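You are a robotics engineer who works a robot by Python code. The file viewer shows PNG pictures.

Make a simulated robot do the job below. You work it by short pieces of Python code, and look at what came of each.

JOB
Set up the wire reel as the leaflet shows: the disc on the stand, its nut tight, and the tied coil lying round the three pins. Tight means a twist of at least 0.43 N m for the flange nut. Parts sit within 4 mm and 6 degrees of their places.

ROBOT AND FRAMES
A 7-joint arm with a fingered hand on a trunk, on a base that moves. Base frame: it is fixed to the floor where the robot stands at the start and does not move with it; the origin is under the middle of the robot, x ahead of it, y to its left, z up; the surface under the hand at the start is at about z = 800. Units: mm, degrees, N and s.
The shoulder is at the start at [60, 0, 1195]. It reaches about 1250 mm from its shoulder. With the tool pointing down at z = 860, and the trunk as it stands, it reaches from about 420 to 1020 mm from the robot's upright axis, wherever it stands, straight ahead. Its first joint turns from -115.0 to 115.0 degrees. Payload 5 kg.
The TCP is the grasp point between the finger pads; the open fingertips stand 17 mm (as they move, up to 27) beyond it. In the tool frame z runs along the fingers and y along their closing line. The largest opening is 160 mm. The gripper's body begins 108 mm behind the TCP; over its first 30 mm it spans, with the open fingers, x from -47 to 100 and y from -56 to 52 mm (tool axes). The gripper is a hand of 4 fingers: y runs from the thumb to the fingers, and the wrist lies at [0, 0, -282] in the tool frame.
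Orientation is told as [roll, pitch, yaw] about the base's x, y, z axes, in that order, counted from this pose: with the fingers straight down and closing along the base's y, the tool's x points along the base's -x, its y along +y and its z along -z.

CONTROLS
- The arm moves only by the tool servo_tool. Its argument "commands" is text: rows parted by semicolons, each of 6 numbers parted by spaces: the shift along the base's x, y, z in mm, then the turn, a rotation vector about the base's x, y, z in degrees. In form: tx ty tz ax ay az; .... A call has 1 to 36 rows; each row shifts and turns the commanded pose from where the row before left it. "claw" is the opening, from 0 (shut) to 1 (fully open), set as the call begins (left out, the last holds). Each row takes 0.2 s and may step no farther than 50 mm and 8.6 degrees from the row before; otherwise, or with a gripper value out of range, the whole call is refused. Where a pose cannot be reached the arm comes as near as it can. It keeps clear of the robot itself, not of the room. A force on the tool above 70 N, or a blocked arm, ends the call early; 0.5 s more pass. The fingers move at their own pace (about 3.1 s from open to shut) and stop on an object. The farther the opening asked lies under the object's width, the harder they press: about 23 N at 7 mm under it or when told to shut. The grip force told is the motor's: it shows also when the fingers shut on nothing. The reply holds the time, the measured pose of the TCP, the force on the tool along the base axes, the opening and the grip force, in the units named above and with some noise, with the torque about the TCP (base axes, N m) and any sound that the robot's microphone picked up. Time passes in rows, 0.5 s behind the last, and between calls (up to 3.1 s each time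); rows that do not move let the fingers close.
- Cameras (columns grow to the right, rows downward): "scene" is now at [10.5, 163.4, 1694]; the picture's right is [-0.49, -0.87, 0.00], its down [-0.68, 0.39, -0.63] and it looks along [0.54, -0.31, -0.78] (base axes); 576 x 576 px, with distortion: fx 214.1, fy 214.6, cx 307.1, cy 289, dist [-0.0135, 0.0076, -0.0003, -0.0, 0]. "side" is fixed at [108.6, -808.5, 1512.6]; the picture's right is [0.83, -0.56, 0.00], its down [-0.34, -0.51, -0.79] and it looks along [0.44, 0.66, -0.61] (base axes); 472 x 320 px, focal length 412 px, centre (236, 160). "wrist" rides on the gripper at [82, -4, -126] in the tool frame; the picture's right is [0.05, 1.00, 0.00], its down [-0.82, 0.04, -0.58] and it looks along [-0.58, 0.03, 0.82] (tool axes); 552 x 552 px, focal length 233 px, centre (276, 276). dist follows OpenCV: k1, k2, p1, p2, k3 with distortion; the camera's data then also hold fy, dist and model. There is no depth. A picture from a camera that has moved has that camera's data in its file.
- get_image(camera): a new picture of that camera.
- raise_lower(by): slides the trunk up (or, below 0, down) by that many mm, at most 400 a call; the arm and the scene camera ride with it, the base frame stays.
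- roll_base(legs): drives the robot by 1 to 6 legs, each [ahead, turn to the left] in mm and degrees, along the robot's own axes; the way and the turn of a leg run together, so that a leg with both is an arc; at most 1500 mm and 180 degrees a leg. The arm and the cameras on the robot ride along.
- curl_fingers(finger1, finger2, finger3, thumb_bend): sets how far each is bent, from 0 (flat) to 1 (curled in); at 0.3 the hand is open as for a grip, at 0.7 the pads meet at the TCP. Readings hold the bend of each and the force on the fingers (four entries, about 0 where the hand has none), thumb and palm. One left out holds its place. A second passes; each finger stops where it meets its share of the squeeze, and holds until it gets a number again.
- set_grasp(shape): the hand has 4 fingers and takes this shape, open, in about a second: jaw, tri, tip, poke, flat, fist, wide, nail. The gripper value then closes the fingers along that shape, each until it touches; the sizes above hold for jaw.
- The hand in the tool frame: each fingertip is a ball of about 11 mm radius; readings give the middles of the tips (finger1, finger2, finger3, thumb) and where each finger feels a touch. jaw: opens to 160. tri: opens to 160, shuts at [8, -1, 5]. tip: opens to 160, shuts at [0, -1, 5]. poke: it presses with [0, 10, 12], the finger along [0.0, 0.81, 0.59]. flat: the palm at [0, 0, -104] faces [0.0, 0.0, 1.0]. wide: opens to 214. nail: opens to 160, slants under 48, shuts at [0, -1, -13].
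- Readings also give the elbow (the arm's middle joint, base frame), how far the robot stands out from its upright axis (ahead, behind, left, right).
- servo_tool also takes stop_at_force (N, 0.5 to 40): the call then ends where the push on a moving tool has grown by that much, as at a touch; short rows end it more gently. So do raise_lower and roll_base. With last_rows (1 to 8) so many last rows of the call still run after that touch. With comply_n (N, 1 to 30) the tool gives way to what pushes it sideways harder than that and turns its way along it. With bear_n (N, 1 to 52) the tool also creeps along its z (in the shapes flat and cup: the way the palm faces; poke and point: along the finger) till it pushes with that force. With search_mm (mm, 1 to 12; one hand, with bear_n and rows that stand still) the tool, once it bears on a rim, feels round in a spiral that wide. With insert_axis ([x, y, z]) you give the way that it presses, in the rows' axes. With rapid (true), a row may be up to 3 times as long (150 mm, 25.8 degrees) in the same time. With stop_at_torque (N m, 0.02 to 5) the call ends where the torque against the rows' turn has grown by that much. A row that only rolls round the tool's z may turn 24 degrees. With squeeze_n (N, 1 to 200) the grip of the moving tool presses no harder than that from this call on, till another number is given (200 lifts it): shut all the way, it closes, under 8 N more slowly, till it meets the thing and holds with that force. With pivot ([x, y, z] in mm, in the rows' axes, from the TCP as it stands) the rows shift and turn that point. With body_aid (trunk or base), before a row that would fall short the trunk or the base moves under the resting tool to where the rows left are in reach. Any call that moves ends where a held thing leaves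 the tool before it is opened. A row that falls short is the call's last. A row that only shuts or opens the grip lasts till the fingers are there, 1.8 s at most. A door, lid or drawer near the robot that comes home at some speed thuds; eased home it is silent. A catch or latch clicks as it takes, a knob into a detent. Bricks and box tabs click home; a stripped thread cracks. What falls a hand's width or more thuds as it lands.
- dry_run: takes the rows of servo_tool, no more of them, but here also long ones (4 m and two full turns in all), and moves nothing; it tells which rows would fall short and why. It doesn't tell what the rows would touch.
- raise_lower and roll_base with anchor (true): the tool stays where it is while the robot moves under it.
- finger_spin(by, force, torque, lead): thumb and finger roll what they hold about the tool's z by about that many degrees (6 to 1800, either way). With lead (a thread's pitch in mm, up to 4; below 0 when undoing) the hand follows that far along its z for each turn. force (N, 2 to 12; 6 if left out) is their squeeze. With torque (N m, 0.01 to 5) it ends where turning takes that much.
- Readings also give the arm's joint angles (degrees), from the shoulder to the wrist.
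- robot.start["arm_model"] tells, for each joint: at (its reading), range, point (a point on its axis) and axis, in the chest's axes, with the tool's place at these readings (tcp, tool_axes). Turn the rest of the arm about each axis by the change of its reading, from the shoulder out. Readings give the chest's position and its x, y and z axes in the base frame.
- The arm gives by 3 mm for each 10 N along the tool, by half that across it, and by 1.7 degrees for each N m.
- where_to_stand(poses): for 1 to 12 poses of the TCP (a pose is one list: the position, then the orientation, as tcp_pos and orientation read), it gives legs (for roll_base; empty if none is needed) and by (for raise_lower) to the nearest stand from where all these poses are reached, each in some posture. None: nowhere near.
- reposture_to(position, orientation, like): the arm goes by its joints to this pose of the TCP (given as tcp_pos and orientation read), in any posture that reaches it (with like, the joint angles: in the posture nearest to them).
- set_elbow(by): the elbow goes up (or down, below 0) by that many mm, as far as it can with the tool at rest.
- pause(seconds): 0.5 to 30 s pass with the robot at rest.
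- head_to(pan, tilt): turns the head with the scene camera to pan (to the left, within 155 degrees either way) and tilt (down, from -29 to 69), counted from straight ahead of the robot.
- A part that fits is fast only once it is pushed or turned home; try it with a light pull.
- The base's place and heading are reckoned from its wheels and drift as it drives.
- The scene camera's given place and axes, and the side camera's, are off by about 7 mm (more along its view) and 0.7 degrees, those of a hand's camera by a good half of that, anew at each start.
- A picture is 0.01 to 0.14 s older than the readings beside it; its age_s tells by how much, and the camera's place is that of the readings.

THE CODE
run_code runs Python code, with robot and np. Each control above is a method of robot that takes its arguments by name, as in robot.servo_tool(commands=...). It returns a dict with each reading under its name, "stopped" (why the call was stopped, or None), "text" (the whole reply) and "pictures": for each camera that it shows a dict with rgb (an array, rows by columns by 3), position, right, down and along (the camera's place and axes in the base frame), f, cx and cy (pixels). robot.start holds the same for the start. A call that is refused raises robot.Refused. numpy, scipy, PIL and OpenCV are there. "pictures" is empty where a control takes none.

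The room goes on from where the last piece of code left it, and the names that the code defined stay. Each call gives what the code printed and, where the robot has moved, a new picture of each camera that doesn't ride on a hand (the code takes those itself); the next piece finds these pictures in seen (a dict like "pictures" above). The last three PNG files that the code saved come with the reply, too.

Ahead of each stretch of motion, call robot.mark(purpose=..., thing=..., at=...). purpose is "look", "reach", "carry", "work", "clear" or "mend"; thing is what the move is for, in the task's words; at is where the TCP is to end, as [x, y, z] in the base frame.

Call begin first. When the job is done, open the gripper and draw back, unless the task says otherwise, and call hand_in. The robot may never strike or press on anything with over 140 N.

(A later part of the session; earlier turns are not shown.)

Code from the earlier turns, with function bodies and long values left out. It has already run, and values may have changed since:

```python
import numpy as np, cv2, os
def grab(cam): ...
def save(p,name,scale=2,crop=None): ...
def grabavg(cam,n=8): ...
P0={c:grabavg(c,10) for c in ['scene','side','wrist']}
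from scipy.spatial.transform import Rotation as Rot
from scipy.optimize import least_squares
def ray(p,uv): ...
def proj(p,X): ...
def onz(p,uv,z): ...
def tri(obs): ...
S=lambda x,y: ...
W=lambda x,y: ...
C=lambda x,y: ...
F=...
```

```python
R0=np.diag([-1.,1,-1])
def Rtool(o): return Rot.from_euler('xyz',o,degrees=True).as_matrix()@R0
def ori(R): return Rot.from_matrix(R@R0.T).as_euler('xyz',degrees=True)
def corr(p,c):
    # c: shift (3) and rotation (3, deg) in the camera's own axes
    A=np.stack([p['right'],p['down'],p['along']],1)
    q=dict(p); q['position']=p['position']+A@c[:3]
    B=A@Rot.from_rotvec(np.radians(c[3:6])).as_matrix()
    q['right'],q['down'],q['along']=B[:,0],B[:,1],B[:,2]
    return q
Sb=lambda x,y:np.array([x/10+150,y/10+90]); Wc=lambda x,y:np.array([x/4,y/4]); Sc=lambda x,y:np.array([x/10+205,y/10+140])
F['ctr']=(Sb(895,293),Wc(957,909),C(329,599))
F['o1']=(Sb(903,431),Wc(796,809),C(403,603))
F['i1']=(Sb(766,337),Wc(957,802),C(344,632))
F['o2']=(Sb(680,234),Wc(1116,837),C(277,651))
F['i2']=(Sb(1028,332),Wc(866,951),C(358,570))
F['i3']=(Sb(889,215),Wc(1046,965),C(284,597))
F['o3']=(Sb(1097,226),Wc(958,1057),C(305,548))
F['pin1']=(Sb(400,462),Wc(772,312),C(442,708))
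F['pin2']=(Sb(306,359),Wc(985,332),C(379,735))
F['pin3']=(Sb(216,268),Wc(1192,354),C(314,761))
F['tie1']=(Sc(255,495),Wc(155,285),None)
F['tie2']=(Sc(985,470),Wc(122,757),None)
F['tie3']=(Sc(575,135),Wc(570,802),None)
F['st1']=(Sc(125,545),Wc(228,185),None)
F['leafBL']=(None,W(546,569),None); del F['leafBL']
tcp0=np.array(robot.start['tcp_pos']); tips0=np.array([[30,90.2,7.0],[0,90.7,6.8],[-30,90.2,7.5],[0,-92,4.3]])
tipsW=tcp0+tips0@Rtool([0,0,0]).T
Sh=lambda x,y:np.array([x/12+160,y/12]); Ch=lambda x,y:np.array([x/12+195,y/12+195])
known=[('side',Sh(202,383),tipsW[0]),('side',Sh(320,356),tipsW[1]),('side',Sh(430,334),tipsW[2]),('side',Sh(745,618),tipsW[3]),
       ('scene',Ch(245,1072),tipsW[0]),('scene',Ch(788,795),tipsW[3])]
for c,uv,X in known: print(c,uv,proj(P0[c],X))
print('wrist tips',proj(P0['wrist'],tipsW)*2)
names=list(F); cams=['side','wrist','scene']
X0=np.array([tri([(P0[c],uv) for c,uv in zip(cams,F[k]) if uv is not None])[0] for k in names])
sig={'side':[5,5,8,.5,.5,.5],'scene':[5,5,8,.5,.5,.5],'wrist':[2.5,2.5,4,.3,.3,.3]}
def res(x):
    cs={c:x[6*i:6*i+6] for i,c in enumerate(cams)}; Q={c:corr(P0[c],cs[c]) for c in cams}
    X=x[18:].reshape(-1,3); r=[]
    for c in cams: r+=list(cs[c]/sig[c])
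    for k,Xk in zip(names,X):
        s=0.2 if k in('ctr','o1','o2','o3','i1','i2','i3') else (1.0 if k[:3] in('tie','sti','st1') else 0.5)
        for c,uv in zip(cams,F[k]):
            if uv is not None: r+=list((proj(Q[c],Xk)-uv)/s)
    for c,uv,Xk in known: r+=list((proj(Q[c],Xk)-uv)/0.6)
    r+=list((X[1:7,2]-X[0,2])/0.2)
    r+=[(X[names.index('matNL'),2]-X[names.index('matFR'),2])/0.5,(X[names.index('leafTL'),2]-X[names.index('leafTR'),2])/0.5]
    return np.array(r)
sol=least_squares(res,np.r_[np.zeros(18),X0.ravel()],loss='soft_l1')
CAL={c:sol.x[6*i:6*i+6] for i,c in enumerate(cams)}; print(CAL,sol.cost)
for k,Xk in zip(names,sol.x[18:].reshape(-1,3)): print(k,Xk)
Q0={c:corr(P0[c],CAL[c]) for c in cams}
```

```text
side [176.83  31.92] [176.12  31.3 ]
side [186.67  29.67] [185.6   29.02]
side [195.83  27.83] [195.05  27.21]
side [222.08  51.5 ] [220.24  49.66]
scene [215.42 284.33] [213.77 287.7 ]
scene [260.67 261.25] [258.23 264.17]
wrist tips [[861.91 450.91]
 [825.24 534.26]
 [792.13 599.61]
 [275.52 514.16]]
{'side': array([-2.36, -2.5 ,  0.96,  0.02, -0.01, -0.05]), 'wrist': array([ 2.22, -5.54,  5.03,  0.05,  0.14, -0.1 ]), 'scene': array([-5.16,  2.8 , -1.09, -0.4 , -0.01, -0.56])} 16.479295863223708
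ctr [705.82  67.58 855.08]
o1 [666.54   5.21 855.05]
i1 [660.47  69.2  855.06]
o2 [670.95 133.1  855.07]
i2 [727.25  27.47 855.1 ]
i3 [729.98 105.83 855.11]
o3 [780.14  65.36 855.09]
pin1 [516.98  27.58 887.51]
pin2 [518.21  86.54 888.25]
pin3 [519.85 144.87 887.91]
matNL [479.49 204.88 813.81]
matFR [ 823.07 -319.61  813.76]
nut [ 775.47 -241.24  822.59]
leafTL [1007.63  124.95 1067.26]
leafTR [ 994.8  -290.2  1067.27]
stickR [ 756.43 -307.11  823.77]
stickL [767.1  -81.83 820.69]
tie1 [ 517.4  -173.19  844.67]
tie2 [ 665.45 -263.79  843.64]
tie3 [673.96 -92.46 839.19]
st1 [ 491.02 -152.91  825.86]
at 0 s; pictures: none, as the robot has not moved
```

```python
def circfit(P):
    P=np.array(P)[:,:2]; A=np.c_[2*P,np.ones(len(P))]; s=np.linalg.lstsq(A,(P**2).sum(1),rcond=None)[0]
    r=np.sqrt(s[2]+s[0]**2+s[1]**2); return np.round(s[:2],1),round(r,1),np.round(np.linalg.norm(P-s[:2],axis=1)-r,1)
print('disc w',circfit([onz(Q0['wrist'],Wc(*u),855) for u in [(654,825),(935,573),(1253,885),(980,1139),(750,650),(1150,658),(760,1050),(1180,1060)]]))
print('disc s',circfit([onz(Q0['side'],Sb(*u),855) for u in [(483,310),(900,89),(1313,305),(900,533),(600,463),(1200,465),(600,160),(1150,138)]]))
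for z in [840,843,846]: print('disc bottom',z,np.linalg.norm(onz(Q0['side'],Sb(900,571),z)[:2]-[705.8,67.6]))
Sa=lambda x,y:np.array([x/10+315,y/10+205])
top=[(100,390),(150,255),(270,170),(430,146),(600,175),(780,270),(900,400),(950,540),(900,680),(780,765),(620,792),(430,755),(280,675),(150,540)]
for z in [822,826,830]: print('green top',z,circfit([onz(Q0['side'],Sa(*u),z) for u in top]))
bot=[(620,830),(430,800),(280,720),(150,595),(780,800)]
for z in [806,810,814]: print('green bottom',z,[round(np.linalg.norm(onz(Q0['side'],Sa(*u),z)[:2]-circfit([onz(Q0['side'],Sa(*u),826) for u in top])[0]),1) for u in bot])
hub=[(396,385),(430,325),(500,303),(590,325),(650,380),(665,430),(640,480),(560,505),(470,480),(420,440)]
for z in [835,840,845,850]: print('hub',z,circfit([onz(Q0['side'],Sa(*u),z) for u in hub]))
for z in [855,860,865,870,875]: print('stud top',z,onz(Q0['side'],Sa(547,332),z))
outer=[(180,380),(260,220),(480,115),(700,120),(900,200),(1020,350),(1040,430),(960,580),(800,675),(600,702),(400,660),(240,540)]
inner=[(262,380),(330,270),(450,200),(600,185),(800,240),(920,320),(955,410),(900,530),(780,590),(600,610),(450,580),(300,490)]
print('coil o',circfit([onz(Q0['side'],Sc(*u),835) for u in outer]));print('coil i',circfit([onz(Q0['side'],Sc(*u),835) for u in inner]))
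print('coil ow',circfit([onz(Q0['wrist'],Wc(*u),835) for u in [(150,262),(350,335),(500,470),(600,640),(617,730),(560,865),(430,917),(250,875),(100,760)]]))
print('coil iw',circfit([onz(Q0['wrist'],Wc(*u),835) for u in [(150,337),(300,380),(450,495),(530,620),(555,730),(520,830),(420,870),(250,820),(120,695),(37,500)]]))
print('table near edge',[onz(Q0['side'],S(*u),810) for u in [(728,735),(830,862),(905,958)]])
print('red tray',[onz(Q0['side'],S(*u),835) for u in [(1325,680),(1414,620),(1414,750)]])
print('leaf bottom',onz(Q0['side'],S(1076,527),812),onz(Q0['wrist'],W(546,569),812))
print('shelf',onz(Q0['wrist'],W(590,690),812), tri([(Q0['side'],S(467,163)),(Q0['scene'],C(0,0))])[0] if 0 else '')
```

```text
disc w (array([705.2,  69.4]), np.float64(123.2), array([ 2.2,  0.7, -0. , -0. , -2.9,  0.7, -0.4, -0.3]))
disc s (array([707. ,  66.9]), np.float64(124.5), array([ 0.5,  1.2, -0.1,  0.2, -0.1, -0. , -1.1, -0.5]))
disc bottom 840 121.83249474650735
disc bottom 843 125.99885864956696
disc bottom 846 130.16527138324247
green top 822 (array([ 667.5, -475.8]), np.float64(88.0), array([ 0.3, -0.3,  0.5,  0.3,  0.2, -0.6, -0.6,  0.6, -0.2,  0.2,  0.5,  0.1, -0.5, -0.5]))
green top 826 (array([ 664.2, -477.7]), np.float64(87.5), array([ 0.3, -0.3,  0.5,  0.3,  0.2, -0.6, -0.6,  0.6, -0.2,  0.2,  0.5,  0.1, -0.5, -0.5]))
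green top 830 (array([ 661. , -479.6]), np.float64(87.0), array([ 0.3, -0.3,  0.5,  0.3,  0.2, -0.6, -0.6,  0.6, -0.2,  0.2,  0.5,  0.1, -0.5, -0.5]))
green bottom 806 [np.float64(82.7), np.float64(82.2), np.float64(81.4), np.float64(83.5), np.float64(84.7)]
green bottom 810 [np.float64(85.5), np.float64(85.4), np.float64(84.3), np.float64(85.6), np.float64(86.5)]
green bottom 814 [np.float64(88.3), np.float64(88.6), np.float64(87.3), np.float64(87.7), np.float64(88.3)]
hub 835 (array([ 668.2, -475.9]), np.float64(27.8), array([ 0.2, -0.8,  0.1,  0.5,  0. , -0.2, -0.3,  0. ,  0.1,  0.3]))
hub 840 (array([ 664. , -478.3]), np.float64(27.6), array([ 0.2, -0.8,  0.1,  0.5,  0. , -0.2, -0.3,  0. ,  0.1,  0.3]))
hub 845 (array([ 659.9, -480.7]), np.float64(27.4), array([ 0.2, -0.8,  0.1,  0.5,  0. , -0.2, -0.3,  0. ,  0.1,  0.3]))
hub 850 (array([ 655.8, -483.1]), np.float64(27.2), array([ 0.2, -0.8,  0.1,  0.5,  0. , -0.2, -0.3,  0. ,  0.1,  0.3]))
stud top 855 [ 669.11 -474.46  855.  ]
stud top 860 [ 664.85 -476.97  860.  ]
stud top 865 [ 660.59 -479.48  865.  ]
stud top 870 [ 656.33 -481.99  870.  ]
stud top 875 [ 652.07 -484.5   875.  ]
coil o (array([ 620.5, -176.1]), np.float64(113.1), array([-4.7, -2.4,  4.3,  3.5,  0.2, -4.1, -2.3, -1.9,  2.1,  4.2,  3.1, -2.5]))
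coil i (array([ 619.5, -178.7]), np.float64(85.9), array([ 2.2, -0.8,  0.9, -1. , -3.9,  1.6,  2.5,  1.9, -1.1, -2.6, -2.1,  2. ]))
coil ow (array([ 622.1, -179.2]), np.float64(111.3), array([-0.6, -0.7, -0.6,  1.8,  2.2, -2.3, -2. ,  1.8,  0.5]))
coil iw (array([ 620.6, -176.6]), np.float64(87.9), array([ 3.4, -0.5, -1.2, -1.3, -0.2,  1.1,  0.9,  1. , -2.5, -0.7]))
table near edge [array([ 458.64, -309.15,  810.  ]), array([ 453.01, -437.23,  810.  ]), array([ 448.33, -518.2 ,  810.  ])]
red tray [array([ 846.05, -530.63,  835.  ]), array([ 960.91, -530.54,  835.  ]), array([ 838.98, -606.11,  835.  ])]
leaf bottom [ 850.37 -285.67  812.  ] [857.35 131.56 812.  ]
shelf [1062.89  201.69  812.  ]
at 0 s; pictures: none, as the robot has not moved
```

```python
def totool(p,tcp,R):
    q=dict(p); q['position']=R.T@(p['position']-tcp)
    for k in ['right','down','along']: q[k]=R.T@p[k]
    return q
def onplane(p,uv,n,d):
    r=ray(p,uv); n=np.array(n,float); return p['position']+r*(d-p['position']@n)/(r@n)
for nm,PP in (('raw',P0['wrist']),('cal',Q0['wrist'])):
    wt=totool(PP,tcp0,Rtool([0,0,0])); print(nm,wt['position'],wt['right'],wt['down'],wt['along'])
    for x in (41,44): print('f1',x,[onplane(wt,W(*u),[1,0,0],x) for u in [(913,461),(988,553)]])
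    for x in (12,15,18): print('th',x,[onplane(wt,W(*u),[1,0,0],x) for u in [(197,529),(158,633)]])
    print(proj(wt,tips0)*2)
def Rside(az,th):
    # fingers (+y) underneath, tool z toward azimuth az, tilted th below level
    a,t=np.radians([az,th]); z=np.array([np.cos(a)*np.cos(t),np.sin(a)*np.cos(t),-np.sin(t)])
    y=np.array([-np.cos(a)*np.sin(t),-np.sin(a)*np.sin(t),-np.cos(t)]); return np.stack([np.cross(y,z),y,z],1)
print(Rside(35,12),ori(Rside(35,12)))
DC=np.array([706,68.]);SC=np.array([665,-477.])
def u2(a): return np.array([np.cos(np.radians(a)),np.sin(np.radians(a))])
for az,az2 in [(35,-30),(35,0),(20,-20),(0,-30)]:
    poses=[list(np.r_[DC-118*u2(az),870])+list(ori(Rside(az,12))),list(np.r_[DC-170*u2(az),875])+list(ori(Rside(az,12))),list(np.r_[SC-118*u2(az2),868])+list(ori(Rside(az2,12)))]
    print(az,az2,robot.where_to_stand(poses=[[float(v) for v in p] for p in poses])['text'])
save(P0['wrist'],'a.png',5,(330,190,552,450))
save(P0['wrist'],'b.png',5,(0,220,200,520))
```

```text
raw [  81.5   -6.4 -125.8] [0.05 1.   0.  ] [-0.82  0.04 -0.58] [-0.58  0.03  0.82]
f1 41 [array([ 41.  ,  78.99, -26.03]), array([ 41.  ,  67.28, -63.52])]
f1 44 [array([ 44.  ,  72.66, -33.42]), array([ 44.  ,  61.83, -68.13])]
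th 12 [array([ 12.  , -95.17, -23.79]), array([ 12.  , -80.21, -60.54])]
th 15 [array([ 15.  , -91.34, -28.19]), array([ 15.  , -77.03, -63.36])]
th 18 [array([ 18.  , -87.51, -32.59]), array([ 18.  , -73.84, -66.17])]
[[861.91 450.91]
 [825.24 534.26]
 [792.13 599.61]
 [275.52 514.16]]
cal [  83.23   -4.27 -118.5 ] [ 0.05  1.   -0.  ] [-0.82  0.04 -0.58] [-0.58  0.03  0.82]
f1 41 [array([ 41.  ,  85.75, -13.62]), array([ 41.  ,  73.27, -53.15])]
f1 44 [array([ 44.  ,  79.36, -21.07]), array([ 44.  ,  67.76, -57.79])]
th 12 [array([ 12.  , -94.74, -14.02]), array([ 12.  , -79.49, -51.61])]
th 15 [array([ 15.  , -90.93, -18.42]), array([ 15.  , -76.32, -54.43])]
th 18 [array([ 18.  , -87.12, -22.82]), array([ 18.  , -73.15, -57.25])]
[[864.19 467.27]
 [825.9  551.43]
 [791.59 616.86]
 [257.31 530.41]]
[[ 0.57 -0.17  0.8 ]
 [-0.82 -0.12  0.56]
 [-0.   -0.98 -0.21]] [-78.   0. 125.]
35 -30 legs: []
by: 0.0
35 0 legs: []
by: 0.0
20 -20 legs: []
by: 100.0
0 -30 legs: []
by: 100.0
at 0 s; pictures: scene, side, a.png, b.png
```

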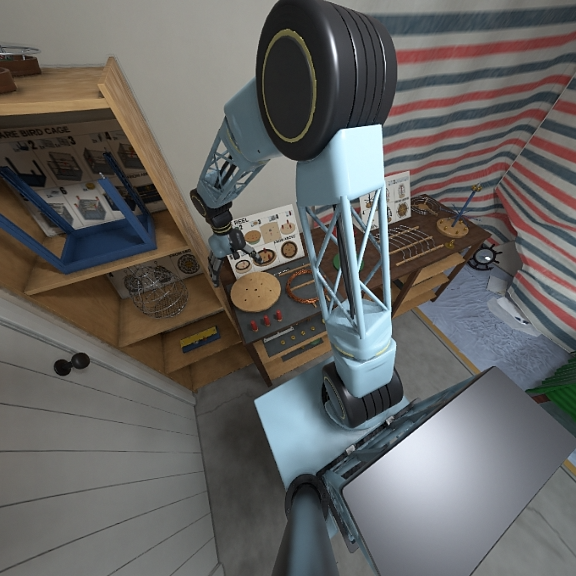

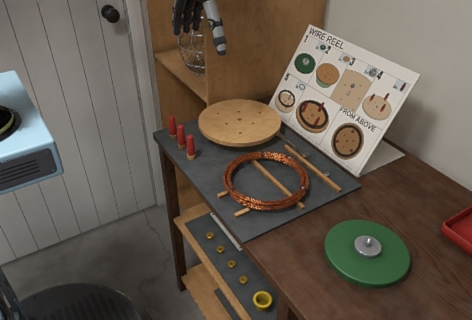

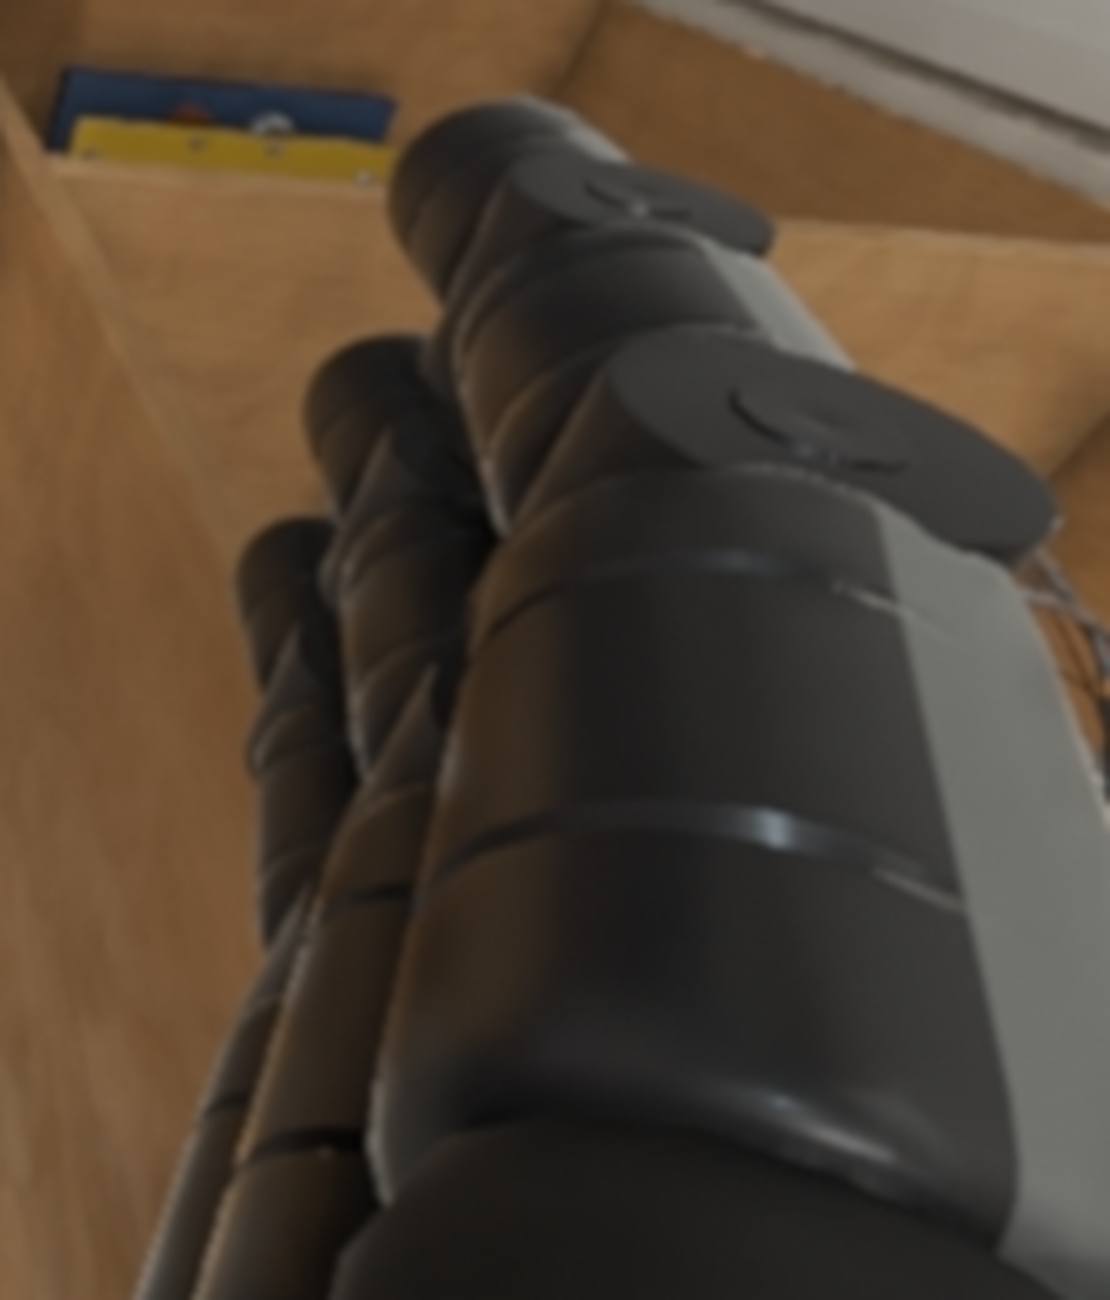

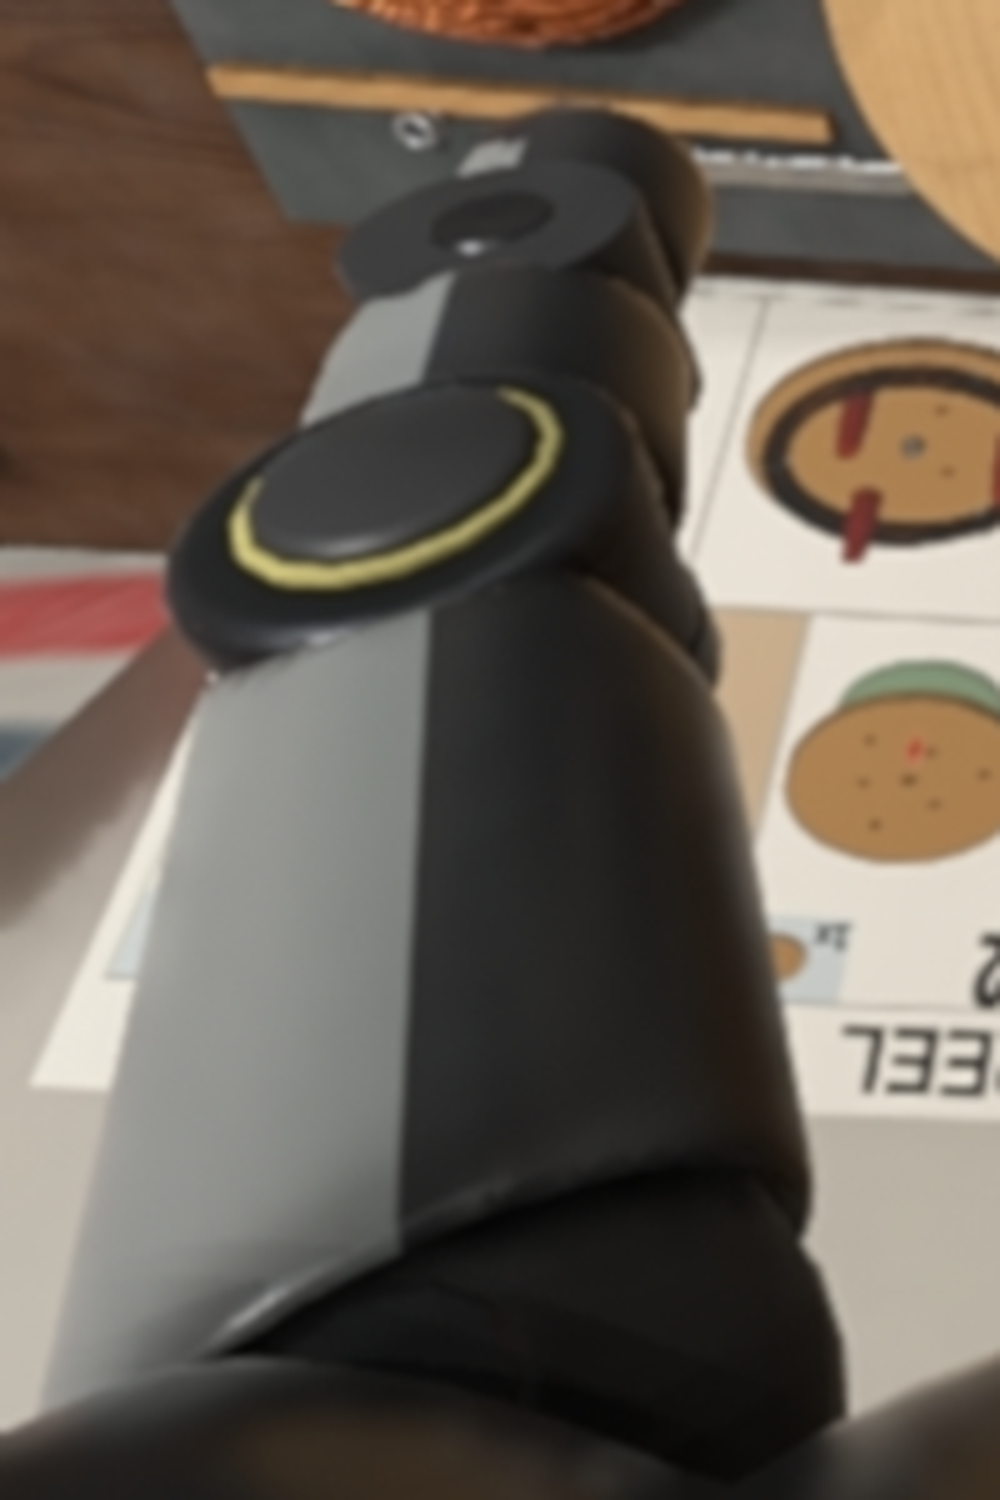

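```python
from scipy.spatial.transform import Slerp
from scipy.interpolate import PchipInterpolator
AM=robot.start['arm_model']
def fk(q,chest=None):
    T=np.eye(4); pts=[]
    for a,a0,p,ax in zip(q,AM['at'],AM['point'],AM['axis']):
        p=np.array(p); ax=np.array(ax)/np.linalg.norm(ax); pts.append(T[:3,:3]@p+T[:3,3])
        R=Rot.from_rotvec(ax*np.radians(a-a0)).as_matrix(); M=np.eye(4); M[:3,:3]=R; M[:3,3]=p-R@p; T=T@M
    c=np.array([1.1,0.9,1195.5]) if chest is None else np.array(chest)
    return T[:3,:3]@np.array(AM['tcp'])+T[:3,3]+c, T[:3,:3]@np.array(AM['tool_axes']).T, np.array(pts)+c
ST={'p':tcp0.copy(),'R':Rtool([0,0,0])}   # commanded pose
LAST={'r':robot.start}
def rows_to(way,p0=None,R0_=None,v=40,w=7.5,ease=True):
    # smooth path through the poses in way, as rows
    p0=ST['p'] if p0 is None else p0; Ra=ST['R'] if R0_ is None else R0_
    Ps=[np.array(p0,float)]+[np.array(a,float) for a,_ in way]; Rs=[Ra]
    for _,R in way: Rs.append(Rs[-1] if R is None else R)
    RR=Rot.from_matrix(np.array(Rs))
    d=[max(np.linalg.norm(Ps[i+1]-Ps[i])/v,np.degrees((RR[i+1]*RR[i].inv()).magnitude())/w,1e-3) for i in range(len(way))]
    s=np.r_[0,np.cumsum(d)]; f=PchipInterpolator(s,np.array(Ps)); sl=Slerp(s,RR)
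    n=max(1,int(np.ceil(s[-1]+(1.5 if ease and s[-1]>2 else 0))))
    while True:
        wts=np.ones(n)
        if ease and n>=4: wts[0]=wts[-1]=0.45; wts[1]=wts[-2]=0.85
        t=np.clip(np.r_[0,np.cumsum(wts)]/wts.sum()*s[-1],0,s[-1]); P=f(t); Q=sl(t)
        rows=np.array([np.r_[P[i+1]-P[i],np.degrees((Q[i+1]*Q[i].inv()).as_rotvec())] for i in range(n)])
        if np.linalg.norm(rows[:,:3],axis=1).max()<49.5 and np.linalg.norm(rows[:,3:],axis=1).max()<8.5: break
        n+=1
    return rows,Ps[-1],Rs[-1]
def txt(rows): return '; '.join(' '.join('%.3f'%v for v in r) for r in rows)
def show(r,keys=('stopped','time_s','tcp_pos','orientation','ft_force','ft_torque','finger_gap','grasp_force','bend','finger forces','fingertips','joint angles','chest position')):
    print(' | '.join(f'{k}: {r[k]}' for k in keys if k in r))
    base=set(robot.start.keys())
    ex={k:v for k,v in r.items() if k not in base}
    if ex: print('  extra',ex)
def meas(r=None):
    r=r or LAST['r']; return np.array(r['tcp_pos'],float),Rtool(r['orientation'])
def go(way,v=40,w=7.5,ease=True,still=0,**kw):
    rows,p,R=rows_to(way,v=v,w=w,ease=ease)
    if still: rows=np.r_[rows,np.zeros((still,6))]
    assert len(rows)<=36,len(rows)
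    r=robot.servo_tool(commands=txt(rows),**kw); LAST['r']=r
    if r['stopped'] or 'bear_n' in kw or 'comply_n' in kw: ST['p'],ST['R']=meas(r)
    else: ST['p'],ST['R']=p,R
    show(r); return r
def dry(way,**kw):
    rows,p,R=rows_to(way,**kw); r=robot.dry_run(commands=txt(rows)); print(len(rows),r['text']); return r
Rflip=np.diag([-1.,-1,1])
for nm,Rg in (('fingers under',Rside(32,10)),('thumb under',Rside(32,10)@Rflip)):
    print(nm)
    pre=np.r_[DC-170*u2(32),960]
    dry([(pre,Rg),(np.r_[DC-160*u2(32),890],None),(np.r_[DC-118*u2(32),890],None)])
    R2=Rside(0,3) if nm[0]=='f' else Rside(0,3)@Rflip
    dry([(pre,Rg),(np.r_[DC-118*u2(32),980],None),(np.r_[SC-118*u2(0),960],R2),(np.r_[SC-118*u2(0),885],None)],v=49,w=8.4)
```

```text
fingers under
23 would fall short: row 9, 10, 11, 12, 13, 14, 15, 16, 17, 18, 19, 20 (row 9: joint 4 at its end (1 is at the shoulder); short by 6.0 mm and 3.0 degrees; another posture of the arm reaches the last pose; with body_aid the robot looks for a place from which the rows are in reach)
fingertips at the last pose, as now bent (base frame): [[615.0, -24.0, 800.0], [599.0, 1.0, 800.0], [583.0, 26.0, 800.0], [623.0, 16.0, 979.0]]
Traceback (most recent call last):
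  File "code8", line 55, in <module>
    dry([(pre,Rg),(np.r_[DC-118*u2(32),980],None),(np.r_[SC-118*u2(0),960],R2),(np.r_[SC-118*u2(0),885],None)],v=49,w=8.4)
    ~~~^^^^^^^^^^^^^^^^^^^^^^^^^^^^^^^^^^^^^^^^^^^^^^^^^^^^^^^^^^^^^^^^^^^^^^^^^^^^^^^^^^^^^^^^^^^^^^^^^^^^^^^^^^^^^^^^^^^
  File "code8", line 48, in dry
    rows,p,R=rows_to(way,**kw); r=robot.dry_run(commands=txt(rows)); print(len(rows),r['text']); return r
                                  ~~~~~~~~~~~~~^^^^^^^^^^^^^^^^^^^^
Refused: the rows must be a list of 1 to 36 entries
at 0 s; pictures: scene, side
```

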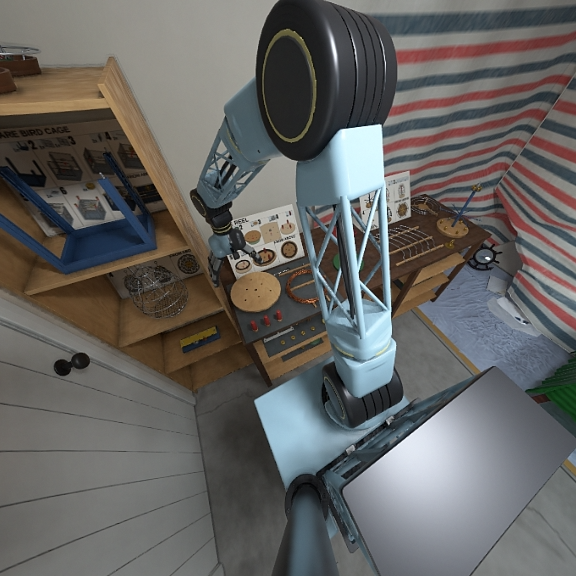

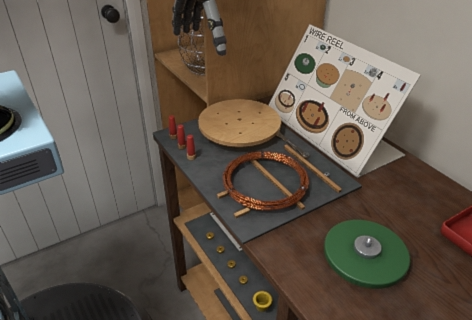

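```python
LIM=np.array(AM['range'])
def ik(p,R,q0,chest=None):
    def f(q):
        a,B,_=fk(q,chest); return np.r_[(a-p),np.degrees(Rot.from_matrix(B@R.T).as_rotvec())*5,(q-q0)*0.02]
    s=least_squares(f,np.clip(q0,LIM[:,0]+.1,LIM[:,1]-.1),bounds=(LIM[:,0],LIM[:,1])); return s.x,np.linalg.norm(s.fun[:6])
def poses_of(rows,p=None,R=None):
    p=ST['p'].copy() if p is None else p; R=ST['R'] if R is None else R; out=[]
    for r in rows:
        p=p+r[:3]; R=Rot.from_rotvec(np.radians(r[3:])).as_matrix()@R; out.append((p,R))
    return out
def dryw(way,n=3):
    # long dry run: few long rows a leg
    p,R=ST['p'],ST['R']; rows=[]
    for a,B in way:
        B=R if B is None else B
        rows+= [np.r_[(np.array(a)-p)/n,np.degrees(Rot.from_matrix(B@R.T).as_rotvec())/n]]*n; p,R=np.array(a,float),B
    r=robot.dry_run(commands=txt(rows)); print(r['text']); return r
print('shelf edge',tri([(Q0['side'],S(622,300)),(Q0['wrist'],W(682,447))]))
print('shelf front corner',tri([(Q0['side'],S(466,163)),(Q0['scene'],C(0,0))])[0] if 0 else '')
for z in (900,1000,1100): print(z,onz(Q0['wrist'],W(700,485),z),onz(Q0['side'],S(619,100),z))
def wristpath(p1,R1,n=4,bulge=np.zeros(3)):
    w0=ST['p']-282*ST['R'][:,2]; w1=p1-282*R1[:,2]; sl=Slerp([0,1],Rot.from_matrix(np.array([ST['R'],R1])))
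    return [((w0+(w1-w0)*t+bulge*np.sin(np.pi*t))+282*sl(t).as_matrix()[:,2],sl(t).as_matrix()) for t in np.linspace(0,1,n+1)[1:]]
for nm,Fl in (('fingers under',np.eye(3)),('thumb under',Rflip)):
    print(nm); Rg=Rside(32,10)@Fl
    way=wristpath(np.r_[DC-150*u2(32),985],Rg,4,np.array([-10,-40,50]))+[(np.r_[DC-160*u2(32),890],Rg),(np.r_[DC-118*u2(32),890],Rg),(np.r_[DC-118*u2(32),960],Rg),(np.r_[SC-118*u2(0),960],Rside(0,3)@Fl),(np.r_[SC-118*u2(0),885],Rside(0,3)@Fl)]
    q=np.array(robot.start['joint angles'])
    for a,B in way:
        q,e=ik(a,B,q); print(np.round(a),np.round(q),round(e,1),np.round(fk(q)[2][3]))
    dryw(way)
```

```text
shelf edge (array([695.49, 242.12, 842.98]), [[-0.2, 0.1], [-0.3, 0.5]])
shelf front corner 
900 [702.02 244.9  900.  ] [924.36 629.75 900.  ]
1000 [ 653.   206.8 1000. ] [ 791.39  396.03 1000.  ]
1100 [ 603.99  168.7  1100.  ] [ 658.42  162.31 1100.  ]
fingers under
[ 656.   -6. 1077.] [  8.  15.  12. 127. -34.  20. -81.] 0.0 [ 229.  -14. 1668.]
[ 676.  -67. 1064.] [  -6.   17.  -15.  138.  -19.  -22. -128.] 0.0 [ 249.    8. 1660.]
[ 657.  -59. 1040.] [   3.   30.  -17.  146.  -35.  -65. -150.] 0.0 [ 345.  -26. 1608.]
[579. -11. 985.] [  -9.   59.  -37.  146.  -49. -115. -172.] 4.6 [ 506.   47. 1421.]
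[570. -17. 890.] [  -8.   70.  -32.  141.  -44. -115. -172.] 28.4 [ 540.   41. 1335.]
[606.   5. 890.] [  -9.   70.  -30.  138.  -39. -115. -172.] 8.7 [ 540.   59. 1331.]
[606.   5. 960.] [ -11.   62.  -34.  143.  -43. -115. -171.] 0.0 [ 516.   67. 1396.]
[ 547. -477.  960.] [  32.   69.  -40.  119.  -44. -115. -156.] 0.0 [ 452. -274. 1346.]
[ 547. -477.  885.] [  35.   76.  -35.  114.  -42. -115. -160.] 0.0 [ 452. -300. 1285.]
would fall short: row 10, 11, 12, 13, 14, 15, 16, 17, 18 (row 10: joint 4 at its end (1 is at the shoulder); short by 18.0 mm and 5.0 degrees; another posture of the arm reaches the last pose; with body_aid the robot looks for a place from which the rows are in reach)
fingertips at the last pose, as now bent (base frame): [[549.0, -507.0, 794.0], [549.0, -477.0, 794.0], [549.0, -447.0, 794.0], [556.0, -477.0, 976.0]]
thumb under
[ 605.  108. 1072.] [ 25.  17.  32. 127.  16.  26. -87.] 0.0 [ 232.  -55. 1663.]
[ 598.   82. 1049.] [  36.   19.   31.  138.   89.   24. -157.] 0.0 [ 235.  -98. 1655.]
[ 593.   46. 1022.] [ -19.   37.  -42.  146.  118.   79. -172.] 0.1 [ 377.   81. 1576.]
[579. -11. 985.] [  -9.   59.  -37.  146.  131.  115. -172.] 4.6 [ 506.   47. 1421.]
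[570. -17. 890.] [  -8.   70.  -32.  141.  136.  115. -172.] 28.4 [ 540.   41. 1336.]
[606.   5. 890.] [  -9.   70.  -30.  138.  141.  115. -172.] 8.7 [ 540.   59. 1331.]
[606.   5. 960.] [ -11.   62.  -34.  143.  137.  115. -171.] 0.0 [ 515.   67. 1396.]
[ 547. -477.  960.] [  32.   69.  -40.  119.  136.  115. -156.] 0.0 [ 452. -274. 1346.]
[ 547. -477.  885.] [  35.   76.  -35.  114.  138.  115. -160.] 0.0 [ 452. -300. 1285.]
every row is in reach
fingertips at the last pose, as now bent (base frame): [[559.0, -447.0, 974.0], [559.0, -477.0, 974.0], [559.0, -507.0, 974.0], [546.0, -477.0, 792.0]]
at 0 s; pictures: scene, side
```

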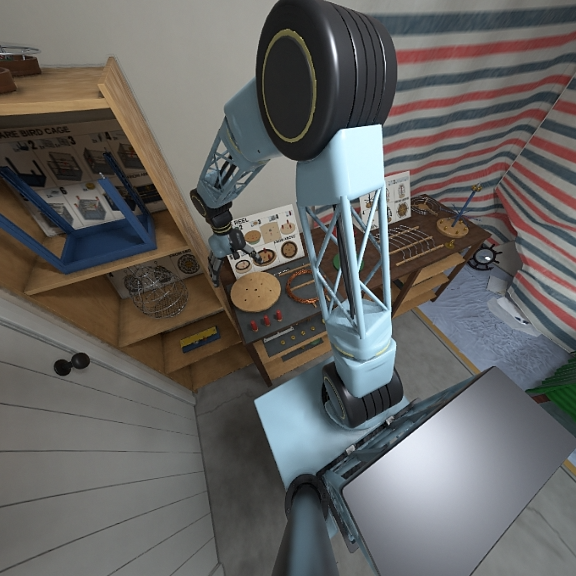

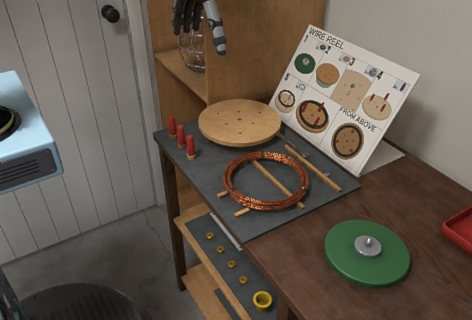

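```python
robot.mark(purpose='look',thing='finger shape for the rim of the disc',at=[626,125,1107])
r=robot.curl_fingers(finger1=0.8,finger2=0.9,finger3=1.0,thumb_bend=0.5); show(r); print(r['text'])
r=robot.pause(seconds=0.5) if max(abs(np.array(r['bend'])-[0.8,0.9,1,0.5]))>0.03 else r
show(r); LAST['r']=r
H1={c:grabavg(c,4) for c in ['scene','side','wrist']}
save(H1['wrist'],'a.png',2.5); save(H1['side'],'b.png',12,(160,0,245,65)); save(H1['scene'],'c.png',12,(195,195,275,295))
```

```text
stopped: None | time_s: 1.3 | tcp_pos: [626.0, 125.3, 1106.5] | orientation: [0.0, 0.0, 0.0] | ft_force: [-0.1, -0.7, -0.4] | ft_torque: [0.02, -0.01, 0.0] | finger_gap: 120.6 | grasp_force: 0.1 | bend: [0.5, 0.5, 0.5, 0.34] | finger forces: [0.0, 0.0, 0.0, 0.0, 0.0, 0.1] | fingertips: [[30.5, 47.1, 12.4], [0.0, 47.4, 12.6], [-30.0, 47.0, 11.9], [0.0, -84.8, 5.8]] | joint angles: [4.9, 19.8, 20.8, 111.8, -9.0, 50.0, -69.4] | chest position: [1.1, 0.9, 1195.5]
  extra {'mean force': [-0.24, 0.06, -0.22]}
time_s: 1.3
tcp_pos: [626.0, 125.3, 1106.5]
orientation: [0.0, 0.0, 0.0]
ft_force: [-0.1, -0.7, -0.4]
mean force: [-0.24, 0.06, -0.22]
ft_torque: [0.02, -0.01, 0.0]
finger_gap: 120.6
grasp_force: 0.1
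shape: fingers
bend: [0.5, 0.5, 0.5, 0.34]
finger forces: [0.0, 0.0, 0.0, 0.0, 0.0, 0.1]
fingertips: [[30.5, 47.1, 12.4], [0.0, 47.4, 12.6], [-30.0, 47.0, 11.9], [0.0, -84.8, 5.8]]
joint angles: [4.9, 19.8, 20.8, 111.8, -9.0, 50.0, -69.4]
elbow: [266.9, -5.1, 1650.3]
trunk travel left (down, up): [-550.0, 440.0]
robot x, y, heading: [0.6, -0.3, 0.0]
stands out: [691.0, 310.0, 350.0, 350.0]
chest position: [1.1, 0.9, 1195.5]
chest axes: [[1.0, 0.0, -0.0001], [0.0, 1.0, -0.0001], [0.0001, 0.0001, 1.0]]
head pan, tilt: [-29.6, 51.2]
stopped: None | time_s: 1.8 | tcp_pos: [626.0, 125.3, 1106.5] | orientation: [0.0, 0.0, 0.0] | ft_force: [0.0, 0.3, 0.8] | ft_torque: [0.0, 0.0, 0.0] | finger_gap: 90.5 | grasp_force: 0.1 | bend: [0.61, 0.61, 0.61, 0.48] | finger forces: [0.1, 0.0, 0.0, 0.1, 0.1, 0.0] | fingertips: [[29.8, 26.2, 11.1], [-0.1, 25.9, 10.7], [-29.9, 25.2, 10.6], [0.0, -75.1, 6.6]] | joint angles: [4.9, 19.8, 20.8, 111.8, -9.0, 50.0, -69.4] | chest position: [1.1, 0.9, 1195.5]
  extra {'mean force': [-0.15, 0.08, -0.18]}
at 2 s; pictures: scene, side, a.png, b.png, c.png
```

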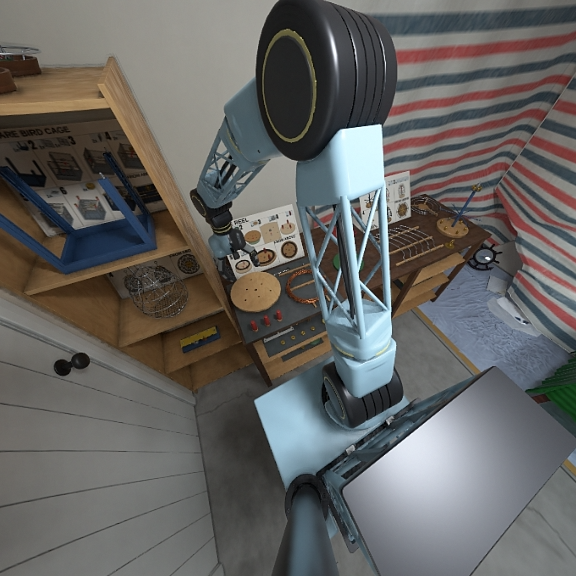

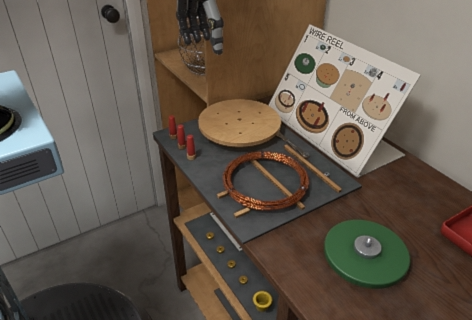

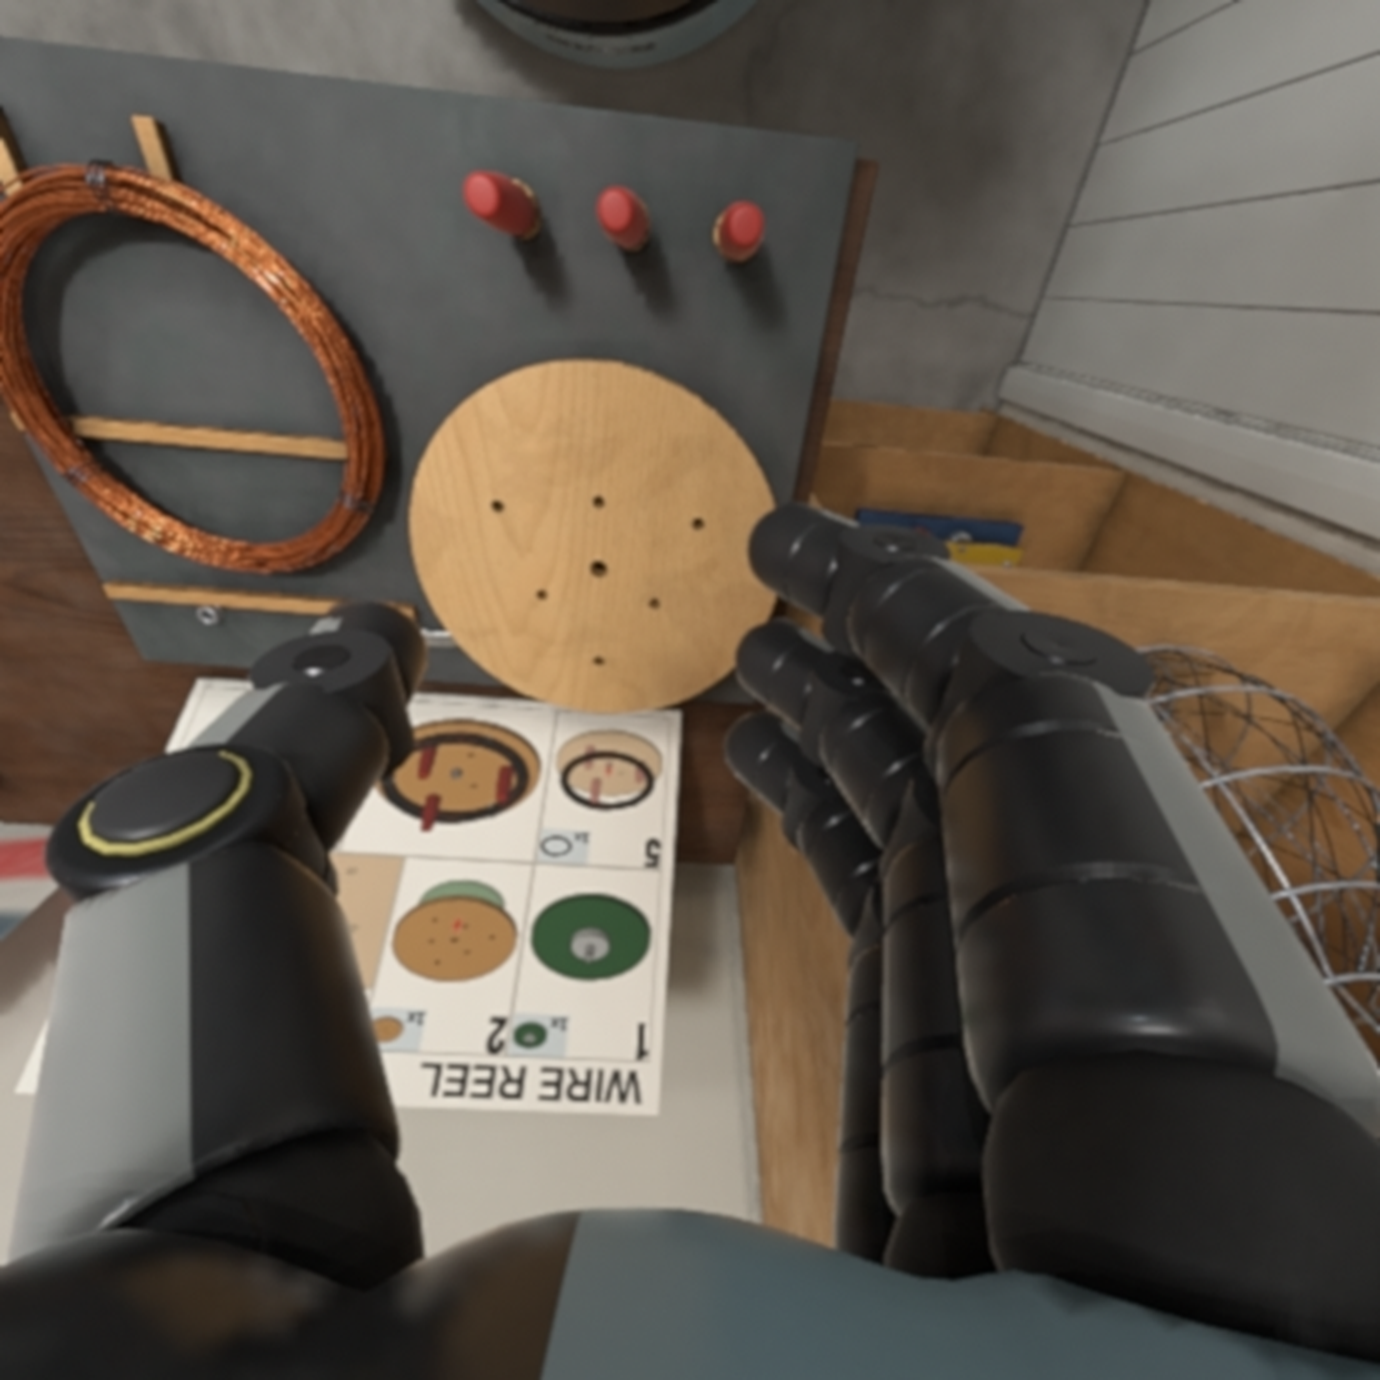

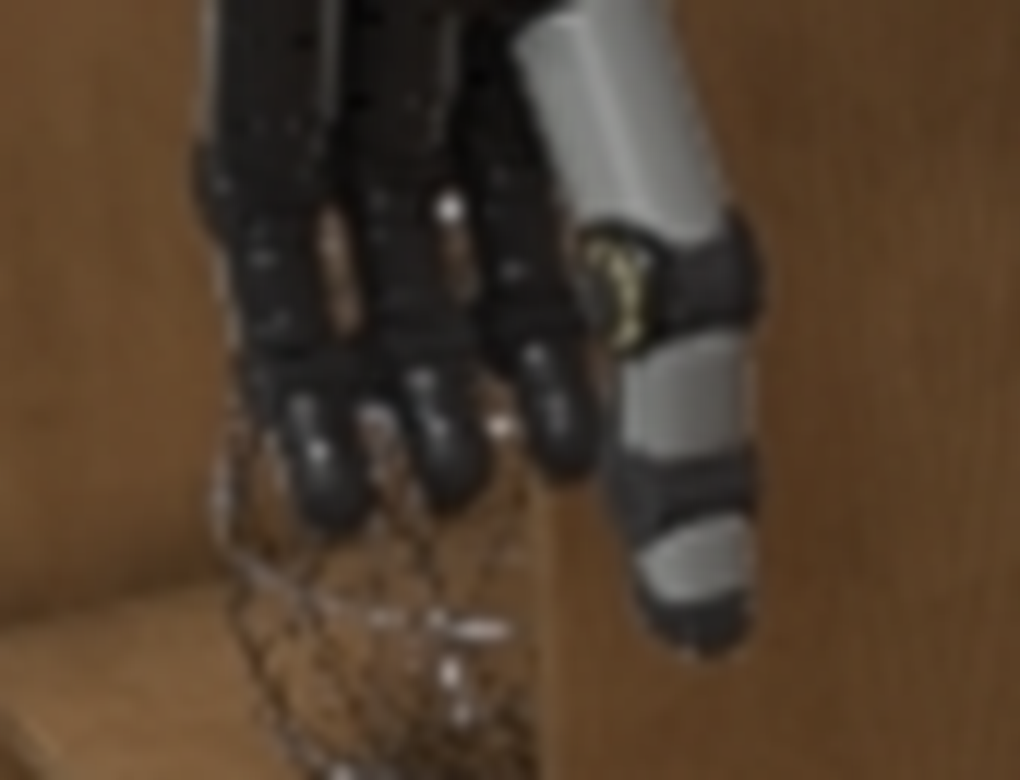

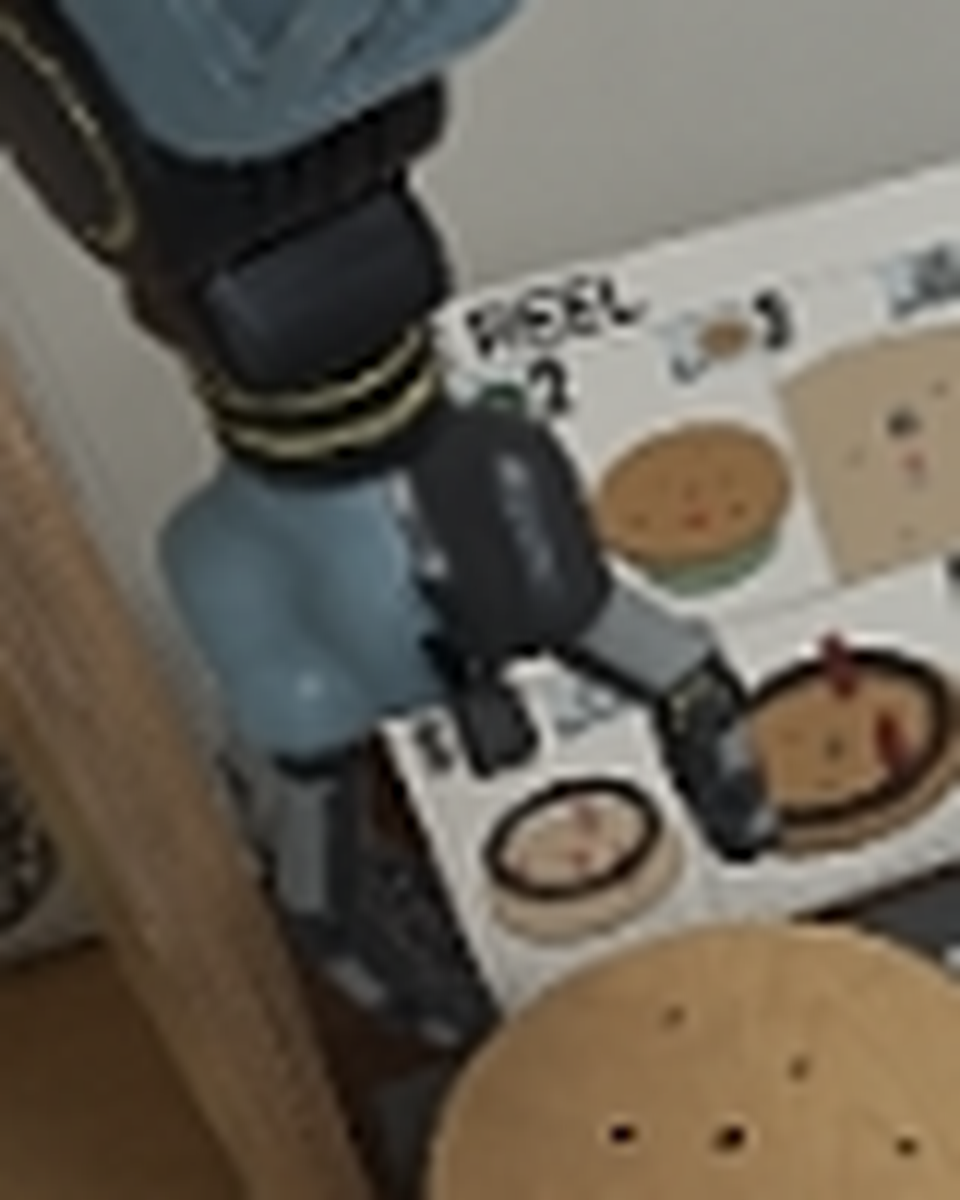

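```python
r=robot.get_image(camera='wrist'); print(r['text'])
H2={c:grabavg(c,4) for c in ['scene','side','wrist']}
save(H2['wrist'],'a.png',2.5); save(H2['side'],'b.png',12,(160,0,245,65)); save(H2['scene'],'c.png',12,(195,195,275,295))
```

```text
taken
at 2 s; pictures: a.png, b.png, c.png
```

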